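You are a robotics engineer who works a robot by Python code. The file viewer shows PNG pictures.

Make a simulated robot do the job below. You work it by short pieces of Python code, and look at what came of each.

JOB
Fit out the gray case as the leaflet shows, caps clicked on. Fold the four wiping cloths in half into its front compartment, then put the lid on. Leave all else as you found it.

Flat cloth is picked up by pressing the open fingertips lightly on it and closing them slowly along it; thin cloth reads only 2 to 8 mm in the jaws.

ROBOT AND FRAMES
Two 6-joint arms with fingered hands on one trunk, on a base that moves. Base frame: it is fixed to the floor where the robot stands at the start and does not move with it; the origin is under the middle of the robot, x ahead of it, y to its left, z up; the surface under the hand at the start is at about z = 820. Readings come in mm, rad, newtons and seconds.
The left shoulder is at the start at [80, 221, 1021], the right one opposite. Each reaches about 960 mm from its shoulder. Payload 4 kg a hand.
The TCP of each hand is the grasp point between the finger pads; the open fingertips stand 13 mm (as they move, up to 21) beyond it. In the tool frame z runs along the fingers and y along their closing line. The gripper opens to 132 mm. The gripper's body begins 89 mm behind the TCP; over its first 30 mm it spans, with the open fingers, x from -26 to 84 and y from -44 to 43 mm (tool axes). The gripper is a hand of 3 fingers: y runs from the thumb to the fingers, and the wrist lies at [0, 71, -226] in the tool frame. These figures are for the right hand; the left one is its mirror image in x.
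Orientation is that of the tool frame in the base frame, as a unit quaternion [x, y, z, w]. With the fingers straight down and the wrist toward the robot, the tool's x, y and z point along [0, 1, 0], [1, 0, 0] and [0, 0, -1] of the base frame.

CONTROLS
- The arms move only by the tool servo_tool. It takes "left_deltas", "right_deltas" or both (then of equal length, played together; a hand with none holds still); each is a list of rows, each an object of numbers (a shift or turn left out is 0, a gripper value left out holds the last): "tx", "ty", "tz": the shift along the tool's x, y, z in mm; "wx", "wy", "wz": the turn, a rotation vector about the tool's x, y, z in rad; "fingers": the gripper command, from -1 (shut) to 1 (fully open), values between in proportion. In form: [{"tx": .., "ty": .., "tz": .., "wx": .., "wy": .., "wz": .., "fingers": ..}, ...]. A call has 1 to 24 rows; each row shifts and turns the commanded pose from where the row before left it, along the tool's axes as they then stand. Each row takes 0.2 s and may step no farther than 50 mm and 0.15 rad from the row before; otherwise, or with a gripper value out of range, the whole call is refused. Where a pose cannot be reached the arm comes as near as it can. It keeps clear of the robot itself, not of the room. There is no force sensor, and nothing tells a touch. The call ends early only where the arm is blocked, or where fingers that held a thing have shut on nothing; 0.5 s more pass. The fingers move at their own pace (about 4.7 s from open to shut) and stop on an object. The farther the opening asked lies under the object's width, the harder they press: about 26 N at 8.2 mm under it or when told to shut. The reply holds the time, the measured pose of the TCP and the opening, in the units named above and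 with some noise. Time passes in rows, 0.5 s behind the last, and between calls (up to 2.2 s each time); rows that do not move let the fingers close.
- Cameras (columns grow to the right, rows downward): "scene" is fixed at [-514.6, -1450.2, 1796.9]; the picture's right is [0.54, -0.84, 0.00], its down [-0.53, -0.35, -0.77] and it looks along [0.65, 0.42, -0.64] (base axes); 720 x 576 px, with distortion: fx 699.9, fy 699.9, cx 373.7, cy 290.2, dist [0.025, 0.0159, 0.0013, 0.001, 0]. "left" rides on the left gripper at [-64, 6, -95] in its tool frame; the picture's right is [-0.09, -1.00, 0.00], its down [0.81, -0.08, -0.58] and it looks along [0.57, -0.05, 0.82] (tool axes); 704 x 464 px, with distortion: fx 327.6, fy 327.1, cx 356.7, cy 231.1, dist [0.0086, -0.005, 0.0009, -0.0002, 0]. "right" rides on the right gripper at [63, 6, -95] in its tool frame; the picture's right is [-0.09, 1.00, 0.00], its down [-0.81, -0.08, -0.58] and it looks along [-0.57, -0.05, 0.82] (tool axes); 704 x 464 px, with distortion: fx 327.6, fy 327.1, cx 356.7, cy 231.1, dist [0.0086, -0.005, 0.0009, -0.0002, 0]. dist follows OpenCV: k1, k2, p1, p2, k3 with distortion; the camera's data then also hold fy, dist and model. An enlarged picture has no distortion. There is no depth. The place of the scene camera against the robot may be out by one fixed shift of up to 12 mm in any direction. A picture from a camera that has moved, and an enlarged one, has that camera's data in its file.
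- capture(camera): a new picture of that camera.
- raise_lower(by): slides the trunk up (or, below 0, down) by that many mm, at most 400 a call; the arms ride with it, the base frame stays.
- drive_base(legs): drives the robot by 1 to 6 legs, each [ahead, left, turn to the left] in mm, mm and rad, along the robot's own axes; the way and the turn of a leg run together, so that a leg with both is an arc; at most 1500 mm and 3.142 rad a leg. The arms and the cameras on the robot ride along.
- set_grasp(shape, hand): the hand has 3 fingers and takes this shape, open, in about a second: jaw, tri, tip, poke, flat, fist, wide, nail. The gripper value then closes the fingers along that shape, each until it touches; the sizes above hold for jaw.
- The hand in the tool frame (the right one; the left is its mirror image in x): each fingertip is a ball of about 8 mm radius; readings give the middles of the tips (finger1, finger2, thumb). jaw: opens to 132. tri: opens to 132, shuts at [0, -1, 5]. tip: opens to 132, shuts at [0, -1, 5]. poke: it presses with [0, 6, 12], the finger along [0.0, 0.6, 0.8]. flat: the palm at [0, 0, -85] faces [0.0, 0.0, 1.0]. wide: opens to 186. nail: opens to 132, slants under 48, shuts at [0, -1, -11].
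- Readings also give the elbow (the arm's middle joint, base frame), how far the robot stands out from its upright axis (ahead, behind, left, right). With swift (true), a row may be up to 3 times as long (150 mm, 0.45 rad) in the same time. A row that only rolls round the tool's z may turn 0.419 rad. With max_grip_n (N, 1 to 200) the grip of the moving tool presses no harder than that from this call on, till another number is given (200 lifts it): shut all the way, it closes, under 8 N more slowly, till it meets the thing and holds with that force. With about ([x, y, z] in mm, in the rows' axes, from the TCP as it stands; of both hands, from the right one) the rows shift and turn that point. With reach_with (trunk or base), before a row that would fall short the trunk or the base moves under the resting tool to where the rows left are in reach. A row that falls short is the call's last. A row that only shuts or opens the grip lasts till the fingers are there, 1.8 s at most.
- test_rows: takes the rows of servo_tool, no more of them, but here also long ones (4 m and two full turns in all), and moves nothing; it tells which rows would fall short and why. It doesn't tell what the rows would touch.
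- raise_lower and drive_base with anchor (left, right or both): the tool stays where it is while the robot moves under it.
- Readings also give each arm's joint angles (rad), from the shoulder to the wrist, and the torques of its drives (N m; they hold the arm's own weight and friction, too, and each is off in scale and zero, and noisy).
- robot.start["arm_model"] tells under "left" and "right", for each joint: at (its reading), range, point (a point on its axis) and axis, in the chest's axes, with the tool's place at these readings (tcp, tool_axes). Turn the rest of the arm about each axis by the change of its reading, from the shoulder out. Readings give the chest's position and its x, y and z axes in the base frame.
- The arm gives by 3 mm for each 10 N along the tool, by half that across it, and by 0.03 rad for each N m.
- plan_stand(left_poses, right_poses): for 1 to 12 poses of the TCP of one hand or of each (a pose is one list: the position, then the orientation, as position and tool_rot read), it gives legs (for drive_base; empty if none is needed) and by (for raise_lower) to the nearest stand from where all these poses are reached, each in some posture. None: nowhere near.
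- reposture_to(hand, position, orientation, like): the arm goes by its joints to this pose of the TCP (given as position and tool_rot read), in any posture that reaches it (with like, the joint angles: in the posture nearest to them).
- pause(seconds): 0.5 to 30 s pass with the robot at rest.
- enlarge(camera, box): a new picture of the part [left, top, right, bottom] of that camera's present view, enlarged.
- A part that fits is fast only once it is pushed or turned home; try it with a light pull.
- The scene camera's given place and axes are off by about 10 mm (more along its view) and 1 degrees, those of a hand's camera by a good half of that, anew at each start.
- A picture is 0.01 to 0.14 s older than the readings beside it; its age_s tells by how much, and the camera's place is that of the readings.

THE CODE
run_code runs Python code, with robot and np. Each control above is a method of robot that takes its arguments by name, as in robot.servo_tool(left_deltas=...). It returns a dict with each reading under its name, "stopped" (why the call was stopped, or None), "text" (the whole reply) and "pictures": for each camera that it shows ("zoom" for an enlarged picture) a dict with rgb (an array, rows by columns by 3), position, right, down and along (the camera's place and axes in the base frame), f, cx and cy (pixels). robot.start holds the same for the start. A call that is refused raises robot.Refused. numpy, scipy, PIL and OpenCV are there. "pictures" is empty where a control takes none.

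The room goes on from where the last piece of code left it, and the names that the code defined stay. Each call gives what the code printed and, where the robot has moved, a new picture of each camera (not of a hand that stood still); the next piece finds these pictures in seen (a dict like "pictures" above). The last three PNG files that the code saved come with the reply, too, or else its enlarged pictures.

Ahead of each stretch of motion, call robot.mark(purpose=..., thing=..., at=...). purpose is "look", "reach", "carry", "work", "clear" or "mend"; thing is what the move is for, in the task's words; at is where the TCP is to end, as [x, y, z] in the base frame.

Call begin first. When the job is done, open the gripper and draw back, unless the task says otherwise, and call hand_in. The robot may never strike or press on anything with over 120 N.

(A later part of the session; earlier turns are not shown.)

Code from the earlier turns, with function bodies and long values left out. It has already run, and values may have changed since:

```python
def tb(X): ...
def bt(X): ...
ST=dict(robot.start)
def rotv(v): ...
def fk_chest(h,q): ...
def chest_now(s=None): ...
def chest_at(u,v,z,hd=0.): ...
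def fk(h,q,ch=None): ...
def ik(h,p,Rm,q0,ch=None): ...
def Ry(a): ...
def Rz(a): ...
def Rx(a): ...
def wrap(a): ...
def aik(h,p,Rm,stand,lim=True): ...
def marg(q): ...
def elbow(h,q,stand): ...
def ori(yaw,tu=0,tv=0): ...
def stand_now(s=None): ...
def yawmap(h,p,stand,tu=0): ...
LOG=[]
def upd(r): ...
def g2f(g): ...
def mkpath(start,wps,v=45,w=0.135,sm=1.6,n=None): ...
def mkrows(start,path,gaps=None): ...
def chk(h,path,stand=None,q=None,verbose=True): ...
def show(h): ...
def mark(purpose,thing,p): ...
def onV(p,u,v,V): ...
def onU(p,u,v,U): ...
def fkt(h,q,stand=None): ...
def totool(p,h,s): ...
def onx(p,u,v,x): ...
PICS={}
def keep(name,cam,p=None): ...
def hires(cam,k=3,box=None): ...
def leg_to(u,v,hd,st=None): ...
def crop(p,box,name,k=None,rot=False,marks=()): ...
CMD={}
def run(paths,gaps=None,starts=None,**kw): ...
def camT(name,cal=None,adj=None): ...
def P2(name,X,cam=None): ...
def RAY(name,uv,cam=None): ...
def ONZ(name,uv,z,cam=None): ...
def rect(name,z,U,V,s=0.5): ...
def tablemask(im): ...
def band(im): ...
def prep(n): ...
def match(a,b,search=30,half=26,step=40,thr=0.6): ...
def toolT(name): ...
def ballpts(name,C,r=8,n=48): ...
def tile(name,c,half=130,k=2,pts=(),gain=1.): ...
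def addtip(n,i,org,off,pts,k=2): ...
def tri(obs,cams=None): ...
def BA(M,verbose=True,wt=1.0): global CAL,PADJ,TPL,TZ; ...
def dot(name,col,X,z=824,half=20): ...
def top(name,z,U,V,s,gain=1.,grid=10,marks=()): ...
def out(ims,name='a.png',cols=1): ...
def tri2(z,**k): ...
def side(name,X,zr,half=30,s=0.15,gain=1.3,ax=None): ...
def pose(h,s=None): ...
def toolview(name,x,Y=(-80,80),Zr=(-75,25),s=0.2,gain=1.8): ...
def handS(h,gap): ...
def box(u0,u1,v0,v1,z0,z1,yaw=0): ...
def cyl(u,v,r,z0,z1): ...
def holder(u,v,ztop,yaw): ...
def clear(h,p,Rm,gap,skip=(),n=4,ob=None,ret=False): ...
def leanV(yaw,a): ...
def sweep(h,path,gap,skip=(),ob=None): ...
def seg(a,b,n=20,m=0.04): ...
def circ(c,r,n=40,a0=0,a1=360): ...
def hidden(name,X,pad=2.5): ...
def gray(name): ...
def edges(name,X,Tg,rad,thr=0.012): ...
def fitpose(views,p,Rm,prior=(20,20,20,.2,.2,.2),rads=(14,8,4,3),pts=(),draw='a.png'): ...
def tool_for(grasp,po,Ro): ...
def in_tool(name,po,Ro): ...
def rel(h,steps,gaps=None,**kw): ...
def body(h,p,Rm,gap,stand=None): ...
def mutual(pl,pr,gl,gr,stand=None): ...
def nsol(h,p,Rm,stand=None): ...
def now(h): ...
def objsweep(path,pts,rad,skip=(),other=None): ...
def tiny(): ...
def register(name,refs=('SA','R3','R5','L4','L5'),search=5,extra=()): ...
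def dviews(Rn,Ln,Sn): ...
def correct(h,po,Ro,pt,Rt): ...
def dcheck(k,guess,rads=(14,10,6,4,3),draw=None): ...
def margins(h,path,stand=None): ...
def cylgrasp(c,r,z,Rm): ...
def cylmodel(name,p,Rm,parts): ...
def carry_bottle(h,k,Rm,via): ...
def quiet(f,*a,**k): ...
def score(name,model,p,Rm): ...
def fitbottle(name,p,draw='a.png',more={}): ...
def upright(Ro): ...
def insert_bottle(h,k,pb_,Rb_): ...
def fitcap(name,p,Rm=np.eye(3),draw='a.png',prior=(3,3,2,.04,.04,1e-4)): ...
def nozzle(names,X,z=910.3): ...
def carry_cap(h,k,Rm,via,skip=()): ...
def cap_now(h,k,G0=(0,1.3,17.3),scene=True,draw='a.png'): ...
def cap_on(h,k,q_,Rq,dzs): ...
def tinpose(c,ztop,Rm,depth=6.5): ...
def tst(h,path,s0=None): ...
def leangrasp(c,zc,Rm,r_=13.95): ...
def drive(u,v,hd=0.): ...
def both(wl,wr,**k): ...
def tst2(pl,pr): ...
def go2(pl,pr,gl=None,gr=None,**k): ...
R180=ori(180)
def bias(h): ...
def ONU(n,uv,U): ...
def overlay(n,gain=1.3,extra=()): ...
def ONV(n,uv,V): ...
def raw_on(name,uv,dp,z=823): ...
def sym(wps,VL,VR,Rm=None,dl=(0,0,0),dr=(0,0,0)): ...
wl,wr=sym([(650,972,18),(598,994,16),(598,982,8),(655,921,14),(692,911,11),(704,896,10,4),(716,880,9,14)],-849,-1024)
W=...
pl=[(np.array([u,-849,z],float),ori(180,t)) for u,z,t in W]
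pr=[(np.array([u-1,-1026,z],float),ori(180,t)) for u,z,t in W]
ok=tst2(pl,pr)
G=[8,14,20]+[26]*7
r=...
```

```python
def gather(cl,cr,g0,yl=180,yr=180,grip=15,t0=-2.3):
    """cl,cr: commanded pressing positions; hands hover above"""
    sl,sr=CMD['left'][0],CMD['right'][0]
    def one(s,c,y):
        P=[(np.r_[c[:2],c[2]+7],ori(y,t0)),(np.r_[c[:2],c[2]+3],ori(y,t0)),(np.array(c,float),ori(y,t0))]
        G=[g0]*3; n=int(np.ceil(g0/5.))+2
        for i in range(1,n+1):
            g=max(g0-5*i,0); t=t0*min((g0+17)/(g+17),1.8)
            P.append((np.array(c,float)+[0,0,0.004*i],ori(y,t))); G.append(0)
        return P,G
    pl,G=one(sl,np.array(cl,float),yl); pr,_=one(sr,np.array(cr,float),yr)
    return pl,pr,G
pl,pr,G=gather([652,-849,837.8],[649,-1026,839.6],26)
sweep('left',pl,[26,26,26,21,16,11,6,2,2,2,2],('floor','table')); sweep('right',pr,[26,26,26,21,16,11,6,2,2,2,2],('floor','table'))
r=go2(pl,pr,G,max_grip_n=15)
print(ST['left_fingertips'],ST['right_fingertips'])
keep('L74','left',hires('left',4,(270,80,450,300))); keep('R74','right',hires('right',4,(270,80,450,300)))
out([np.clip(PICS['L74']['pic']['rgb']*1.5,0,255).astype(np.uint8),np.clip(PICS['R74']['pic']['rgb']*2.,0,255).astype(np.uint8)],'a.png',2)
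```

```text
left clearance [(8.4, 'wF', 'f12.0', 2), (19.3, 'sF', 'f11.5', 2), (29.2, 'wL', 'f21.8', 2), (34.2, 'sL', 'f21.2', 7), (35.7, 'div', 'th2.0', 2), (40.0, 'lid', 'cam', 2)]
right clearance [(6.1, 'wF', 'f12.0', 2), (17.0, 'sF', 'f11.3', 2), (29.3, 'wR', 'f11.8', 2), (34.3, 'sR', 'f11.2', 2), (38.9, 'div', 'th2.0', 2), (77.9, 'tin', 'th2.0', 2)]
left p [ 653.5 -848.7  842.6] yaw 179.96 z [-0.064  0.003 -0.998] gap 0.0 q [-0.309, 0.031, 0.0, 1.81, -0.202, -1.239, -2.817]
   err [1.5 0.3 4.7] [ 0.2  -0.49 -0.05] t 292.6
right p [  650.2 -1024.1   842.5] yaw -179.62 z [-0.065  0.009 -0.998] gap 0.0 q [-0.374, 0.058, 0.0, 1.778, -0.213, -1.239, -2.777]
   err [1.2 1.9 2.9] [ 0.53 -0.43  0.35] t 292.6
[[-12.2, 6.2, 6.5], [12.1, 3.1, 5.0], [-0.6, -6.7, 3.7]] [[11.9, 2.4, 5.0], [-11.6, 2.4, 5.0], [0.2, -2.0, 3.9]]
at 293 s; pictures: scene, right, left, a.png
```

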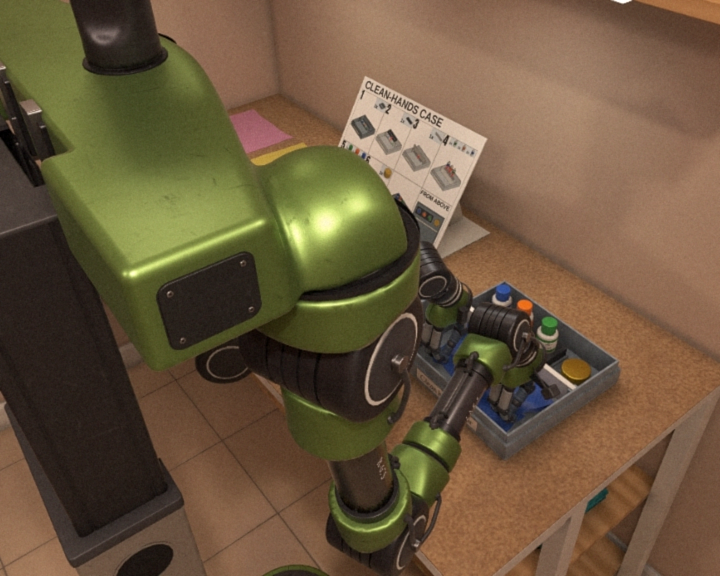

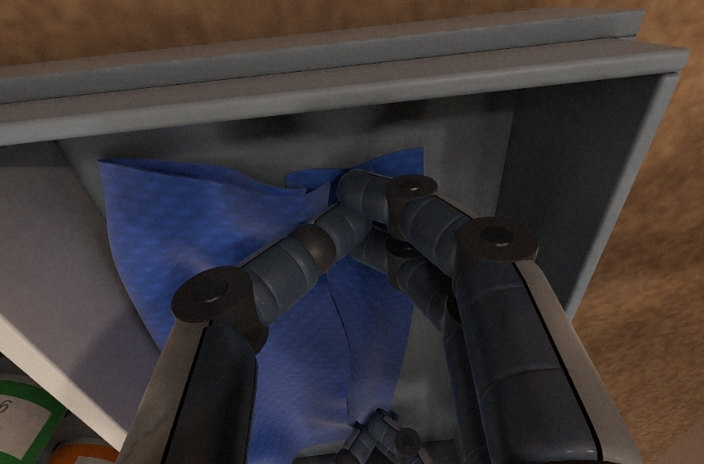

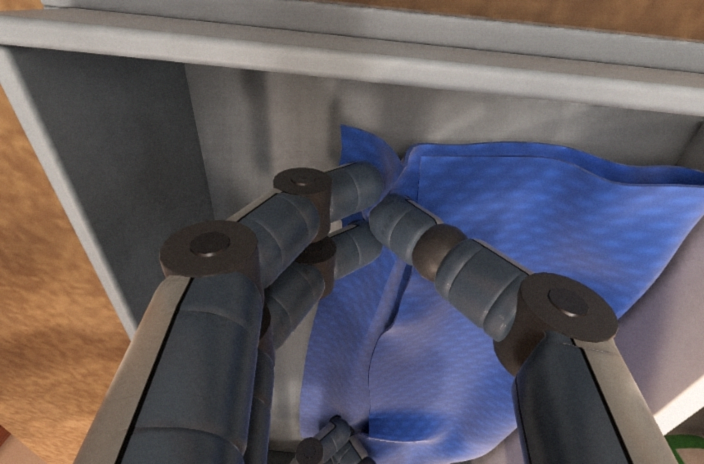

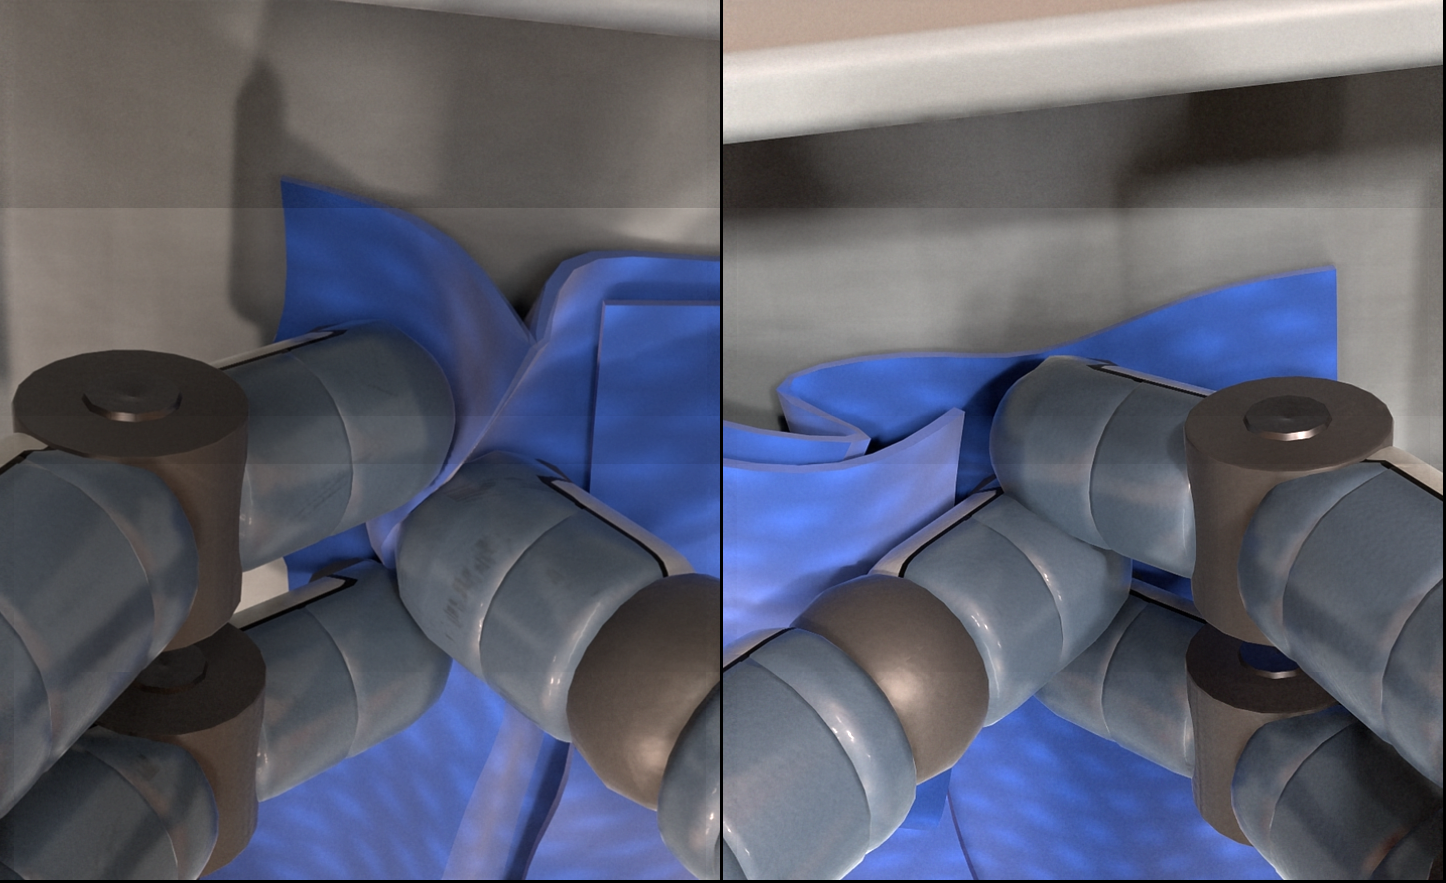

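```python
keep('L75','left',hires('left',2)); keep('R75','right',hires('right',2)); keep('S75','scene',hires('scene',6,(440,330,560,440)))
out([top(n,830,(575,760),(-1090,-785),0.33,1.6,10) for n in ('L75','R75')],'c.png',1)
out([top('R74',830,(600,720),(-1070,-975),0.13,2.,10),np.clip(PICS['S75']['pic']['rgb']*1.7,0,255).astype(np.uint8)],'a.png',2)
```

```text
at 293 s; pictures: c.png, a.png
```

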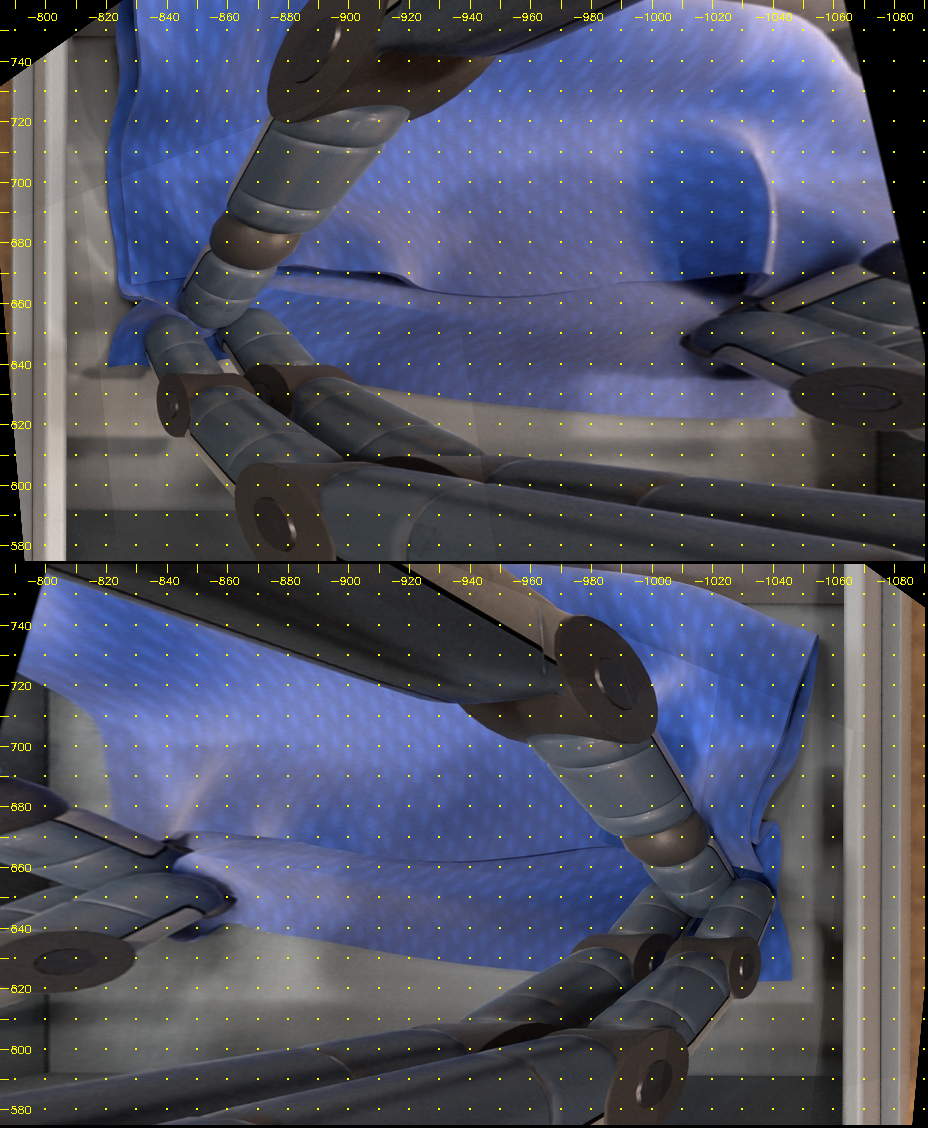

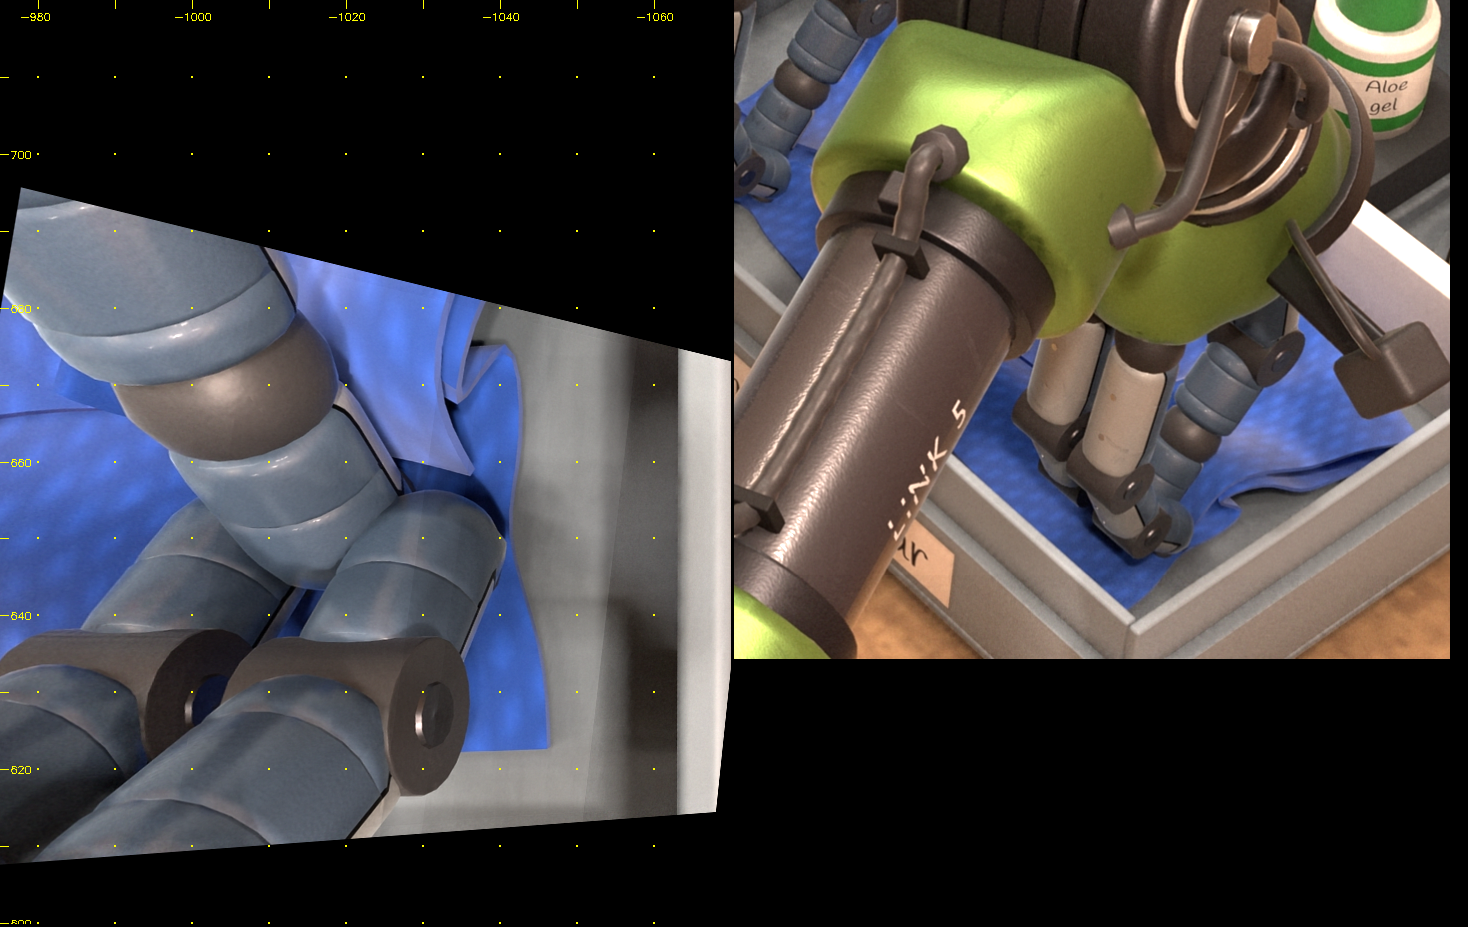

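```python
wl=[([652,-849,855],R180,6),([648,-858,905],R180,12)]
wr=[([649,-1026,852],R180,5),([648,-1026,868],R180,4)]
pl,pr=both(wl,wr)
ok=tst2(pl,pr); sweep('left',pl,4,('floor','table')); sweep('right',pr,28,('floor','table')); mutual(pl,pr,4,28)
if ok:
    mark('mend','edge of the blue wiping cloth',pl[-1][0])
    r=go2(pl,pr,[None]*len(pl),[None]*2+[28]*(len(pr)-2))
    keep('L76','left',hires('left',2)); keep('R76','right',hires('right',2)); keep('S76','scene',hires('scene',6,(410,290,560,440)))
    out([np.clip(PICS['S76']['pic']['rgb']*1.5,0,255).astype(np.uint8)],'a.png')
    out([np.clip(PICS['R76']['pic']['rgb']*1.8,0,255).astype(np.uint8)],'b.png')
    print(ST['left_fingertips'])
```

```text
reach ok 0.19 0.23 9
left clearance [(15.2, 'wF', 'f12.0', 0), (27.2, 'sF', 'f11.7', 0), (29.3, 'wL', 'f21.8', 0), (34.3, 'sL', 'f21.2', 0), (39.8, 'div', 'th2.0', 0), (41.7, 'lid', 'cam', 0)]
right clearance [(7.4, 'wF', 'f11.8', 0), (17.8, 'sF', 'f11.3', 0), (29.4, 'wR', 'f11.8', 0), (34.5, 'sR', 'f11.0', 0), (37.4, 'div', 'th2.0', 0), (76.6, 'tin', 'th2.0', 0)]
mutual (56.0, 'wrist', 'wrist', 8)
left p [ 648.1 -857.5  905.6] yaw 179.89 z [ 0.002  0.003 -1.   ] gap 0.0 q [-0.349, 0.026, 0.0, 1.995, -0.239, -1.358, -2.812]
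   err [0.1 0.5 0.6] [ 0.19 -0.13 -0.11] t 294.9
right p [  648.4 -1024.4   868.1] yaw -179.70 z [ 0.002  0.003 -1.   ] gap 27.4 q [-0.391, 0.024, 0.0, 1.881, -0.248, -1.248, -2.77]
   err [0.4 1.6 0.1] [ 0.19 -0.13  0.3 ] t 294.9
[[-12.2, 6.2, 6.5], [12.0, -0.4, 3.9], [-0.3, -6.4, 4.2]]
at 296 s; pictures: scene, right, left, a.png, b.png
```

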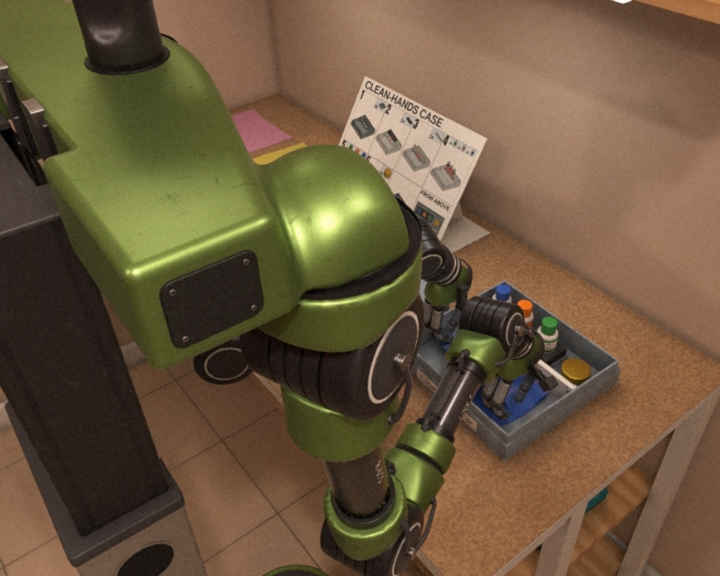

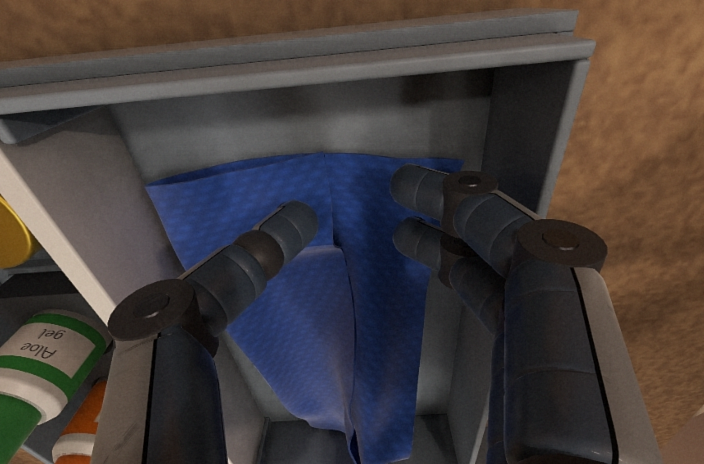

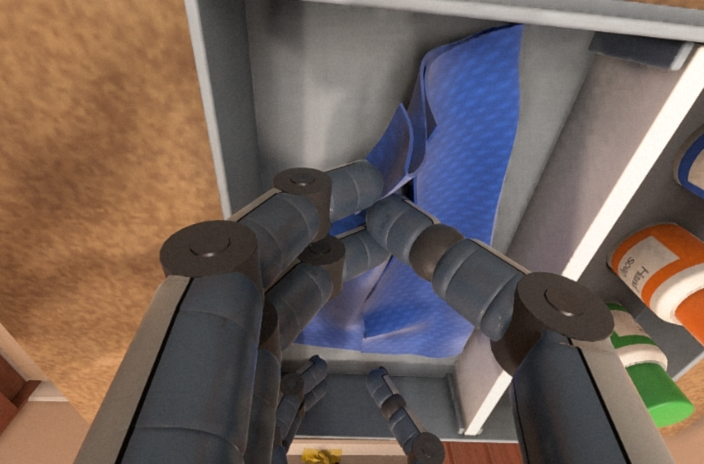

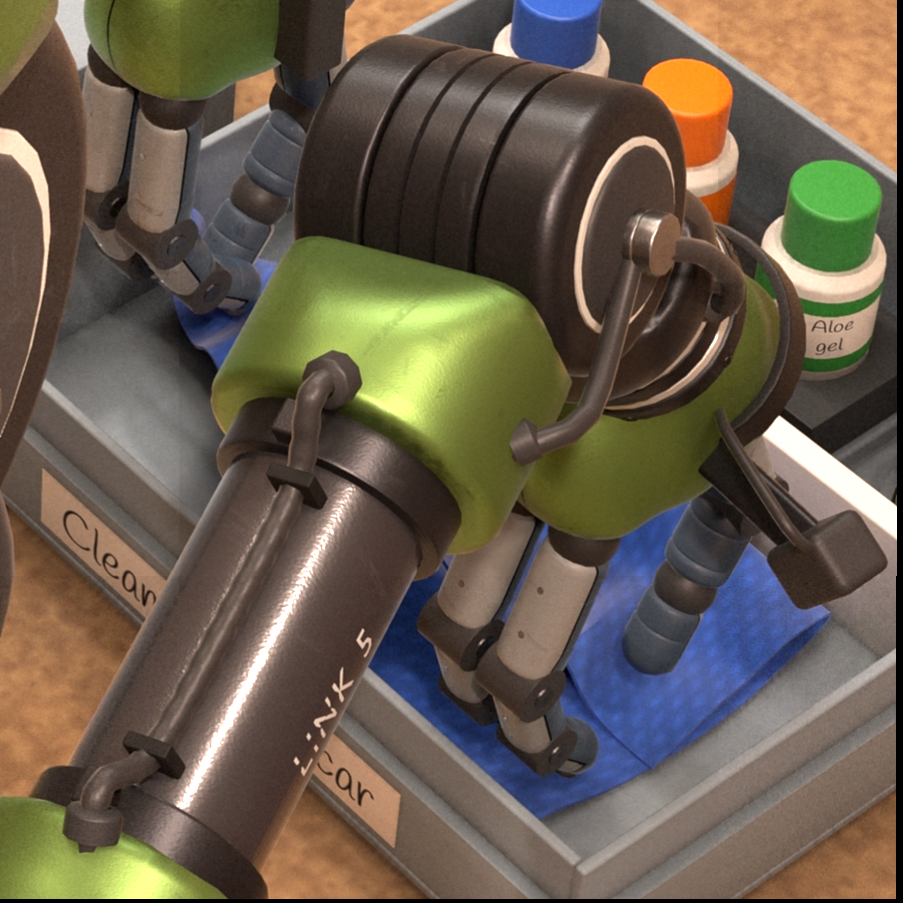

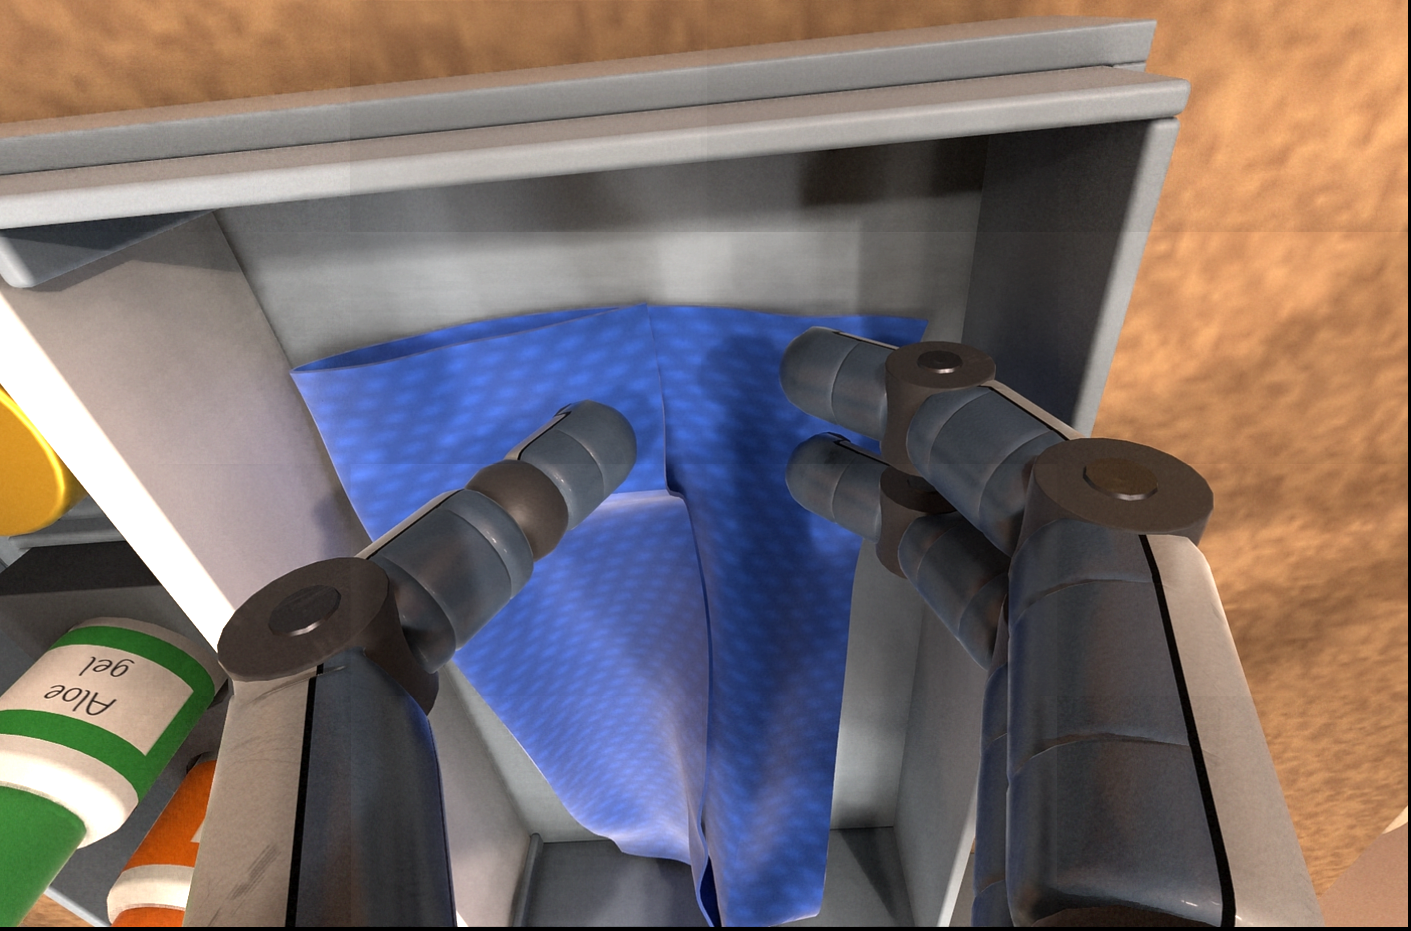

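```python
wl=[([648,-868,960],ori(180,2),18),([650,-880,1140],ori(180,15),26)]
wr=[([648,-1030,900],ori(180,0,8),10),([645,-1045,940],ori(180,0,42),10)]
pl,pr=both(wl,wr)
ok=tst2(pl,pr); sweep('left',pl,4,('floor','table')); sweep('right',pr,28,('floor','table')); mutual(pl,pr,4,28)
for tv in (30,42,55,70):
    for tu in (0,15):
        q=nsol('right',np.array([645,-930,930.]),ori(180,tu,tv),None); print(tv,tu,None if q is None else (q.round(2),round(marg(q),2)))
```

```text
reach ok 0.07 0.07 12
left clearance [(44.1, 'wF', 'f10.7', 0), (46.7, 'wL', 'f20.0', 0), (62.0, 'sF', 'f10.0', 0), (62.4, 'sL', 'f20.0', 0), (79.5, 'div', 'th1.0', 0), (91.7, 'lid', 'f20.0', 0)]
right clearance [(13.0, 'wF', 'f11.2', 0), (27.6, 'sF', 'f10.8', 0), (28.9, 'wR', 'f10.0', 3), (35.2, 'sR', 'f10.0', 0), (52.9, 'div', 'th1.7', 0), (93.4, 'tin', 'th1.5', 0)]
mutual (57.9, 'wrist', 'wrist', 0)
30 0 (array([-0.35,  0.03,  0.  ,  1.97,  0.16, -1.17, -2.61]), np.float64(0.39))
30 15 (array([-0.45, -0.12,  0.  ,  2.05, -0.11, -0.89, -2.41]), np.float64(0.51))
42 0 (array([-0.25, -0.02,  0.  ,  1.94,  0.41, -1.04, -2.67]), np.float64(0.33))
42 15 (array([-0.35, -0.16,  0.  ,  2.03,  0.14, -0.74, -2.46]), np.float64(0.54))
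55 0 (array([-0.16, -0.06,  0.  ,  1.87,  0.72, -0.92, -2.79]), np.float64(0.21))
55 15 (array([-0.26, -0.2 ,  0.  ,  1.96,  0.48, -0.59, -2.6 ]), np.float64(0.41))
70 0 (array([-0.08, -0.07,  0.  ,  1.73,  1.13, -0.84, -3.  ]), np.float64(0.0))
70 15 (array([-0.18, -0.21,  0.  ,  1.84,  1.02, -0.48, -2.91]), np.float64(0.09))
at 296 s; pictures: scene
```

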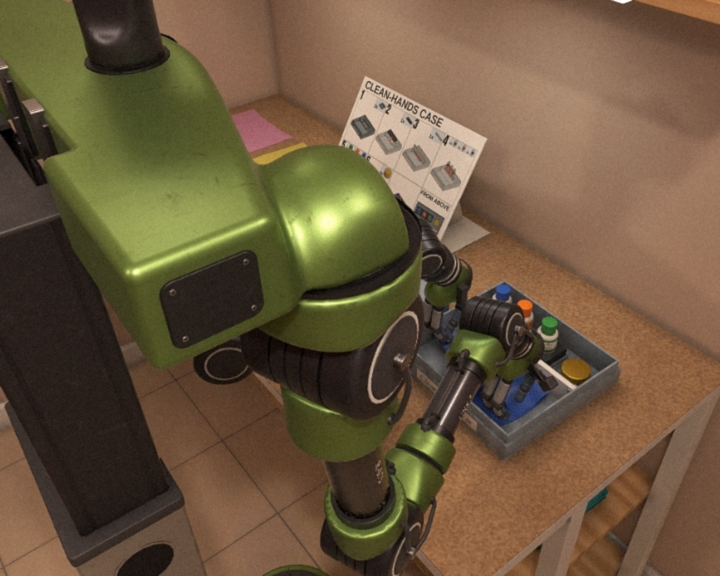

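```python
wl=[([648,-868,960],ori(180,4),16),([650,-885,1145],ori(180,18),24)]
wr=[([648,-1030,900],ori(180,0,8),10),([645,-1045,945],ori(180,4,50),10)]
pl,pr=both(wl,wr)
if tst2(pl,pr):
    sweep('right',pr,36,('floor','table'))
    mark('mend','edge of the blue wiping cloth',pr[-1][0])
    r=go2(pl,pr,[None]*len(pl),[36]*len(pr))
    keep('L77','left',hires('left',2)); keep('R77','right',hires('right',2)); keep('S77','scene',hires('scene',4,(400,200,600,450)))
    out([np.clip(PICS['S77']['pic']['rgb']*1.5,0,255).astype(np.uint8)],'a.png')
    out([np.clip(PICS['R77']['pic']['rgb']*1.5,0,255).astype(np.uint8)],'b.png')
    print(ST['left_fingertips'])
```

```text
reach ok 0.07 0.04 13
right clearance [(10.2, 'wF', 'f11.0', 0), (25.0, 'sF', 'f10.7', 0), (28.9, 'wR', 'f10.0', 3), (35.2, 'sR', 'f10.0', 0), (51.1, 'div', 'th1.5', 0), (91.5, 'tin', 'th1.3', 0)]
left p [ 649.3 -885.6 1146.1] yaw 179.84 z [ 0.311  0.005 -0.95 ] gap 0.0 q [-0.503, 0.3, 0.0, 2.41, -0.442, -1.744, -2.936]
   err [-0.7 -0.6  1.1] [ 0.3  -0.1  -0.06] t 299.0
right p [  645.4 -1044.7   945.3] yaw 177.16 z [ 0.068  0.771 -0.633] gap 35.2 q [0.127, -0.087, 0.0, 1.977, 0.808, -1.122, -2.974]
   err [0.4 0.3 0.3] [ 0.59 -0.12  0.25] t 299.0
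[[-12.2, 6.2, 6.5], [12.0, -0.4, 3.9], [-0.3, -6.4, 4.2]]
at 301 s; pictures: scene, right, left, a.png, b.png
```

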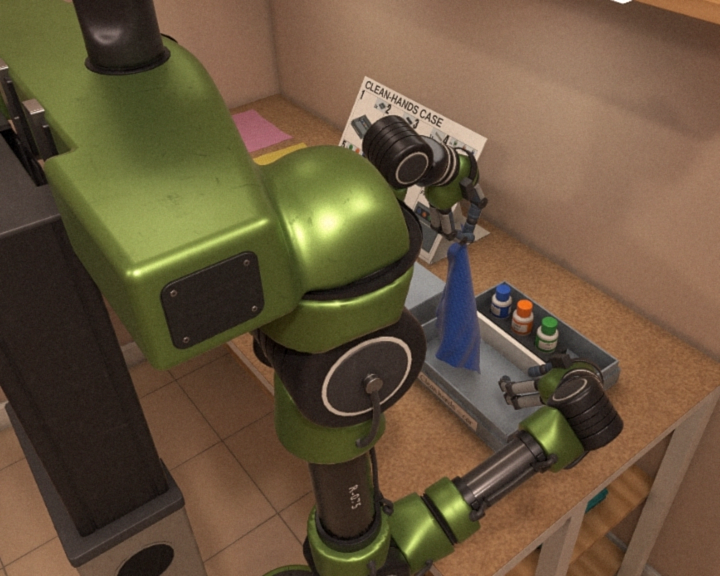

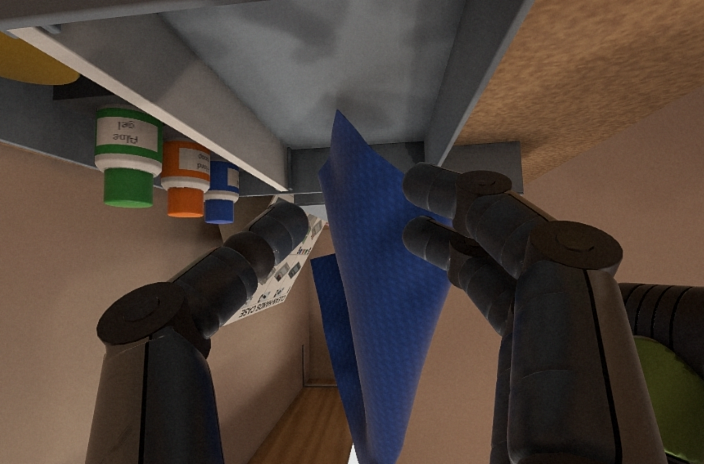

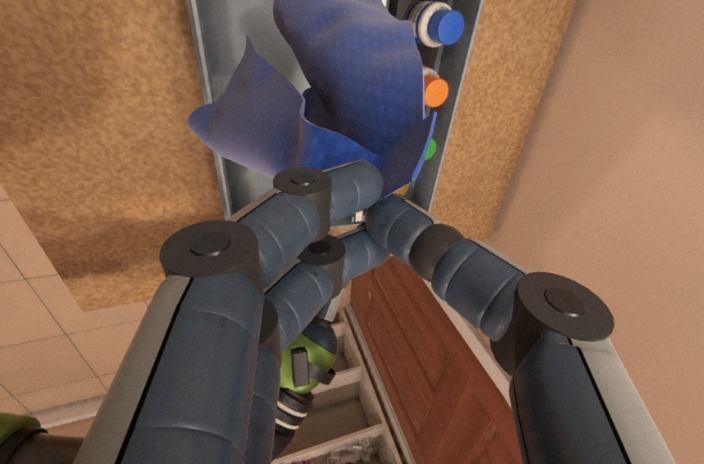

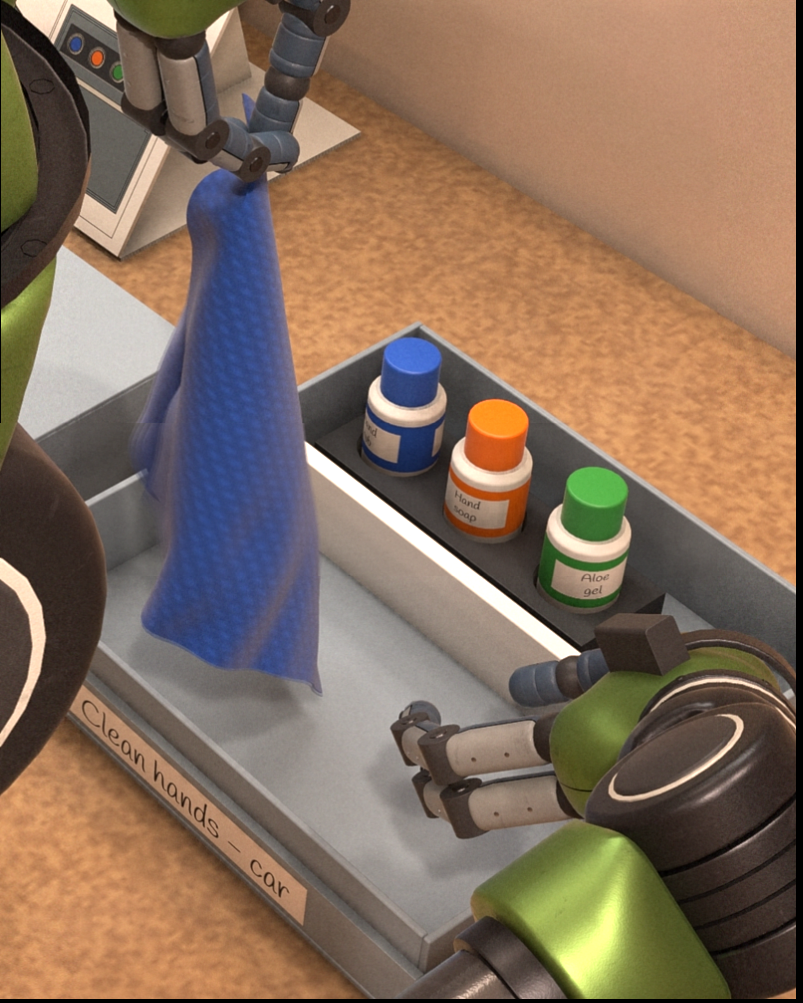

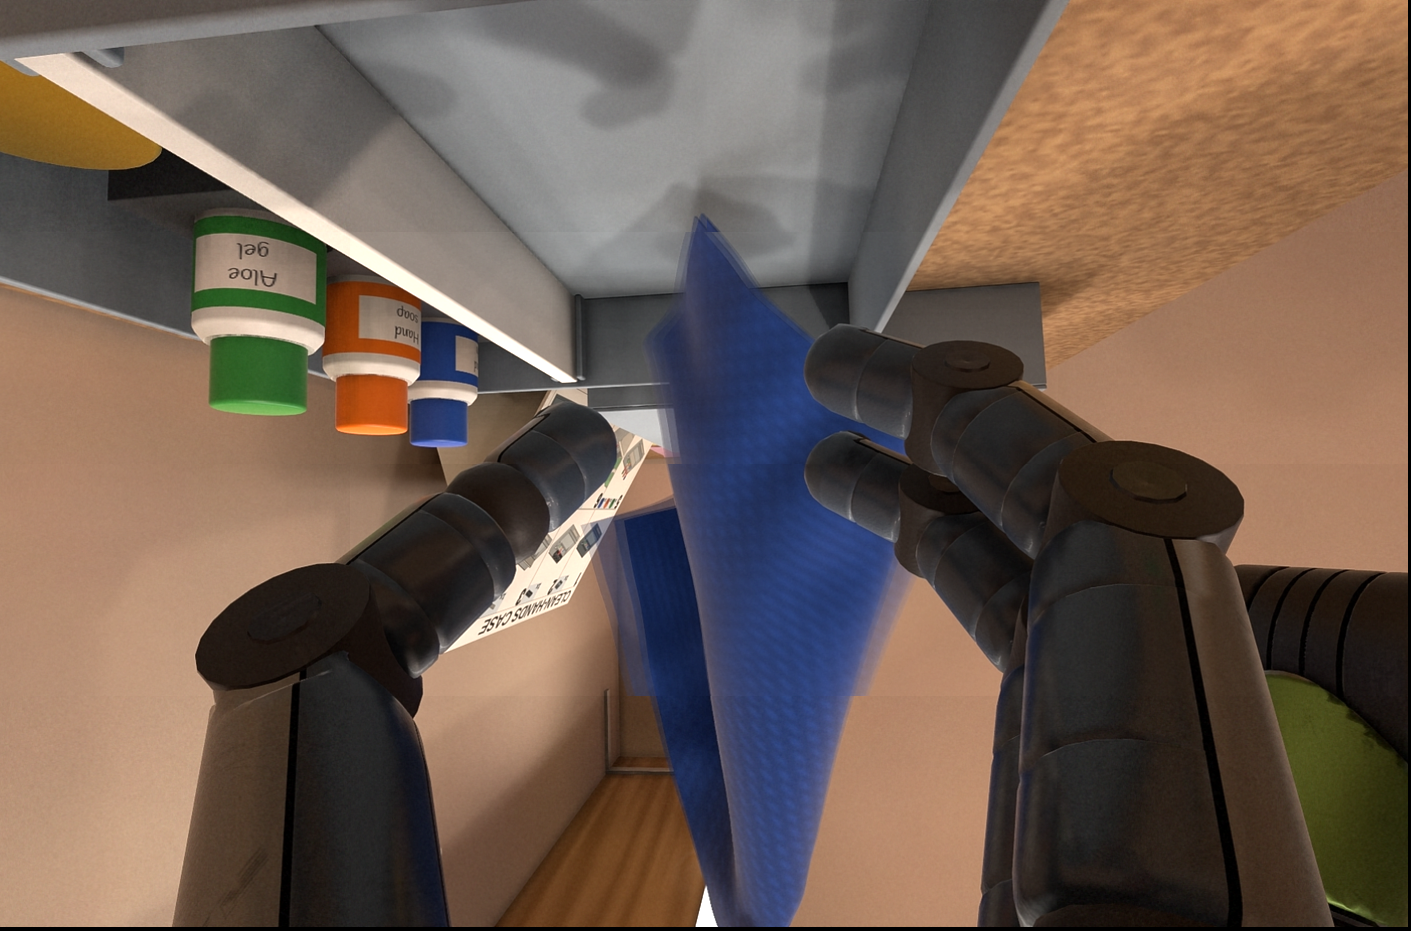

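```python
keep('L78','left',hires('left',3,(150,0,500,250))); keep('R78','right',hires('right',3,(270,80,500,464))); keep('S78','scene',hires('scene',6,(415,225,505,390)))
out([np.clip(PICS['S78']['pic']['rgb']*1.7,0,255).astype(np.uint8),np.clip(PICS['R78']['pic']['rgb']*2.2,0,255).astype(np.uint8)],'a.png',2)
out([np.clip(PICS['L78']['pic']['rgb']*1.5,0,255).astype(np.uint8)],'b.png')
```

```text
at 303 s; pictures: a.png, b.png
```

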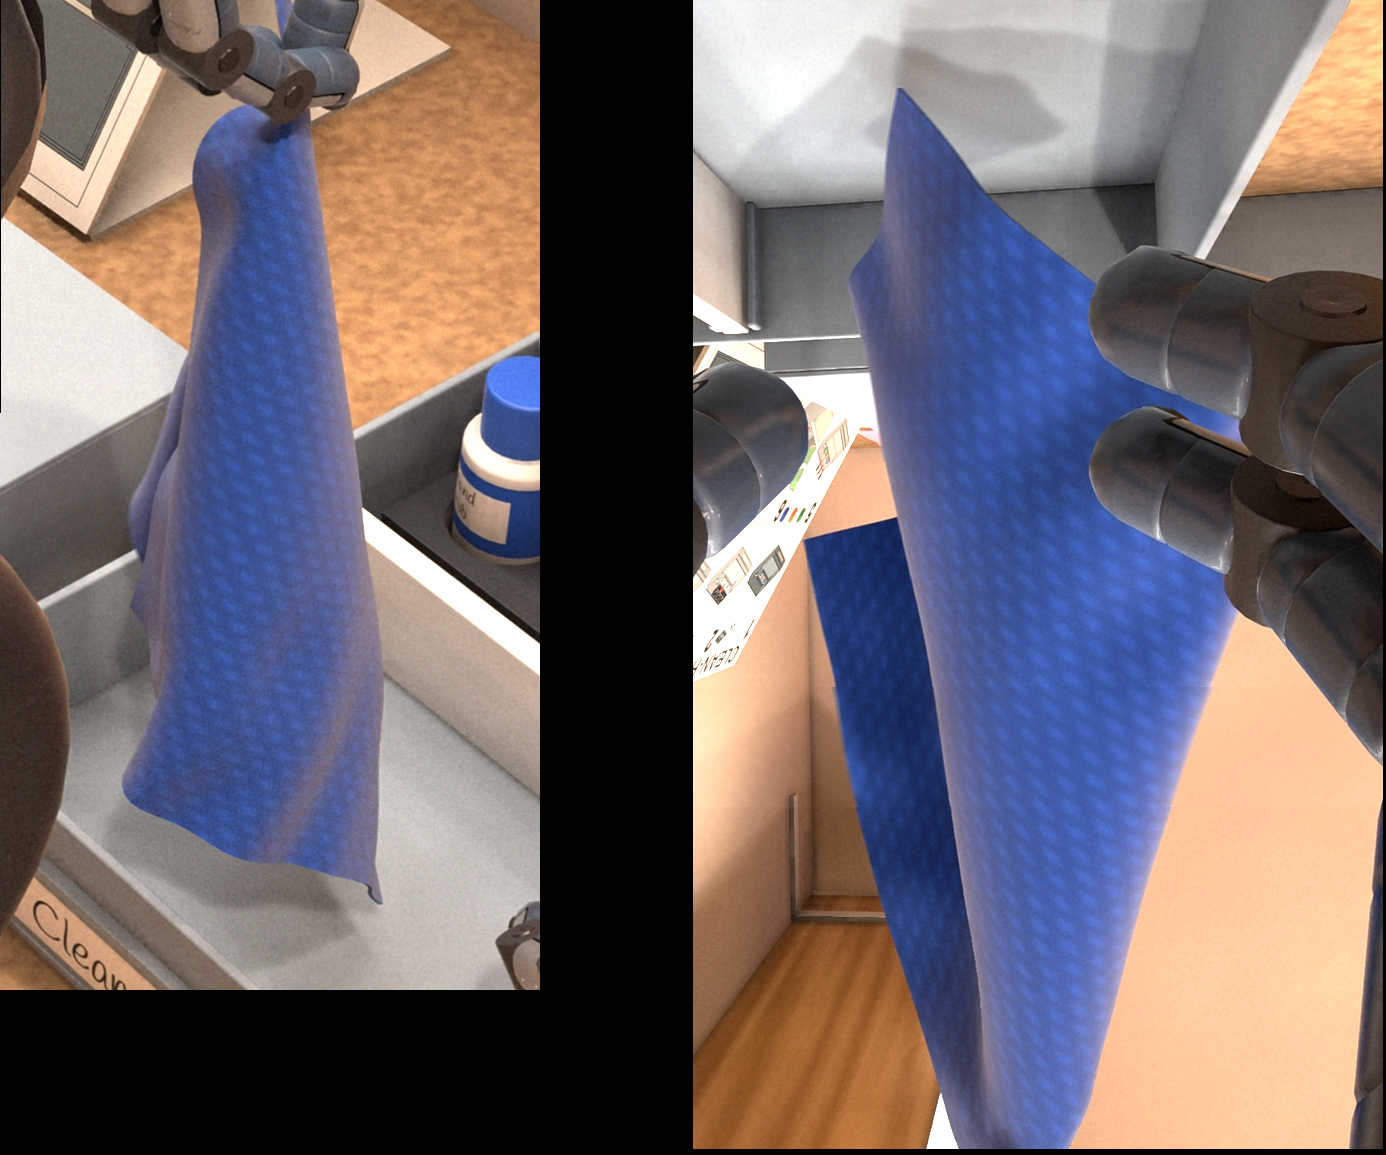

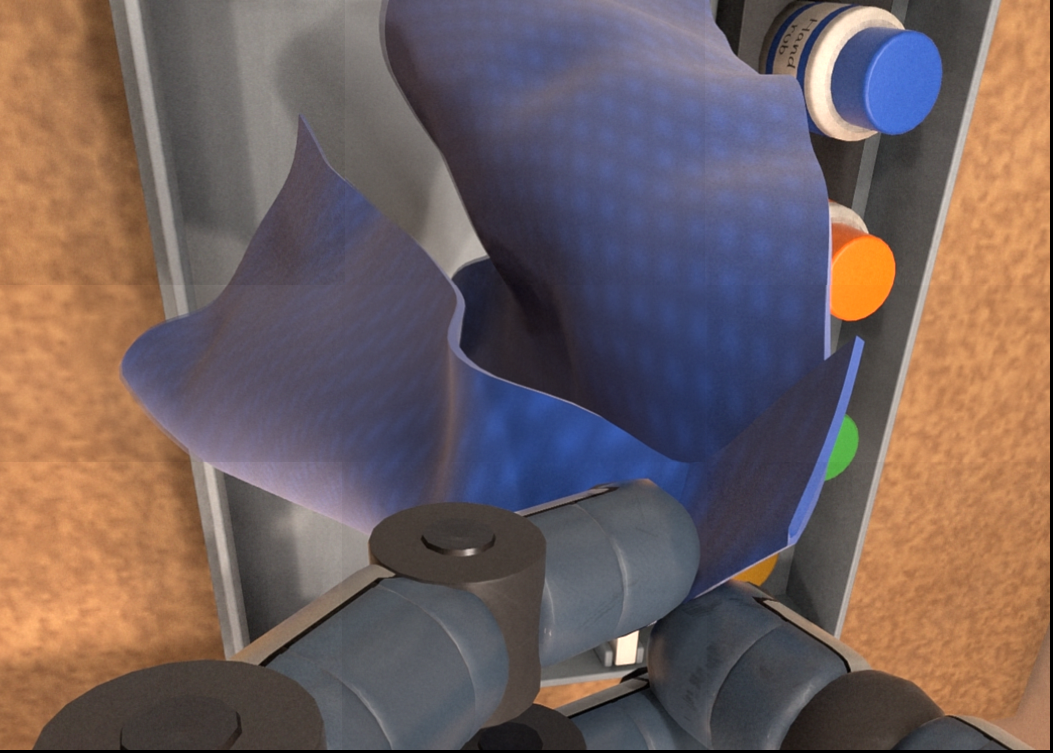

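```python
print('corner',tri([('S78',(131,608)),('L78',(301,115))]))
print('lobe',tri([('S78',(124,785)),('L78',(122,365))]))
print('tip',tri([('S78',(381,903)),('R78',(207,89))]))
print('other corner ray',[ONV('R78',(113,541),v).round(0) for v in (-860,-840,-820)])
for uv in [(301,115),(335,172),(455,285),(455,345),(600,415),(690,460),(215,300),(122,365)]:
    print(uv,[ONZ('L78',np.array(uv,float),z).round(0).tolist() for z in (915,935,1000,1080)])
for V in (-885,-800,-722):
  for U in (620,700):
    for z in (1145,1200):
        best=[]
        for tu in (0,15,30):
            ys=[y for y in range(-180,60,5) if (q:=nsol('left',np.array([U,V,z*1.]),ori(y,tu),None)) is not None and marg(q)>0.04]
            best.append((ys[0],ys[-1]) if ys else None)
        print(U,V,z,best)
```

```text
corner (array([ 627.21 , -855.439,  934.09 ]), [array([ 0.332, -0.247,  0.047]), array([-0.05 ,  0.037, -0.007])])
lobe (array([ 574.999, -915.007,  939.55 ]), [array([ 1.435, -1.084,  0.174]), array([-0.215,  0.163, -0.026])])
tip (array([ 667.17 , -932.207,  846.669]), [array([1.715, 0.438, 1.468]), array([-0.257, -0.066, -0.22 ])])
other corner ray [array([ 712., -860.,  958.]), array([ 717., -840.,  958.]), array([ 722., -820.,  958.])]
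(301, 115) [[628.0, -858.0, 915.0], [627.0, -855.0, 935.0], [623.0, -848.0, 1000.0], [618.0, -840.0, 1080.0]]
(335, 172) [[636.0, -871.0, 915.0], [634.0, -868.0, 935.0], [629.0, -858.0, 1000.0], [622.0, -846.0, 1080.0]]
(455, 285) [[669.0, -901.0, 915.0], [665.0, -896.0, 935.0], [653.0, -880.0, 1000.0], [638.0, -860.0, 1080.0]]
(455, 345) [[669.0, -919.0, 915.0], [665.0, -913.0, 935.0], [653.0, -893.0, 1000.0], [638.0, -869.0, 1080.0]]
(600, 415) [[719.0, -943.0, 915.0], [712.0, -936.0, 935.0], [689.0, -911.0, 1000.0], [661.0, -881.0, 1080.0]]
(690, 460) [[755.0, -962.0, 915.0], [746.0, -953.0, 935.0], [716.0, -924.0, 1000.0], [679.0, -889.0, 1080.0]]
(215, 300) [[600.0, -905.0, 915.0], [601.0, -900.0, 935.0], [602.0, -883.0, 1000.0], [605.0, -862.0, 1080.0]]
(122, 365) [[572.0, -923.0, 915.0], [575.0, -917.0, 935.0], [582.0, -896.0, 1000.0], [592.0, -871.0, 1080.0]]
620 -885 1145 [None, (-180, -150), (-170, -120)]
620 -885 1200 [None, None, (-155, -130)]
700 -885 1145 [(-180, -170), (-180, -135), (-180, -110)]
700 -885 1200 [None, (-175, -145), (-175, -120)]
620 -800 1145 [None, (-160, -145), (-120, -115)]
620 -800 1200 [None, None, None]
700 -800 1145 [None, (-170, -130), (-175, -105)]
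700 -800 1200 [None, (-165, -145), (-170, -115)]
620 -722 1145 [None, None, None]
620 -722 1200 [None, None, None]
700 -722 1145 [None, (-165, -120), (-165, -100)]
700 -722 1200 [None, (-160, -145), (-165, -110)]
at 303 s; pictures: none, as the robot has not moved
```

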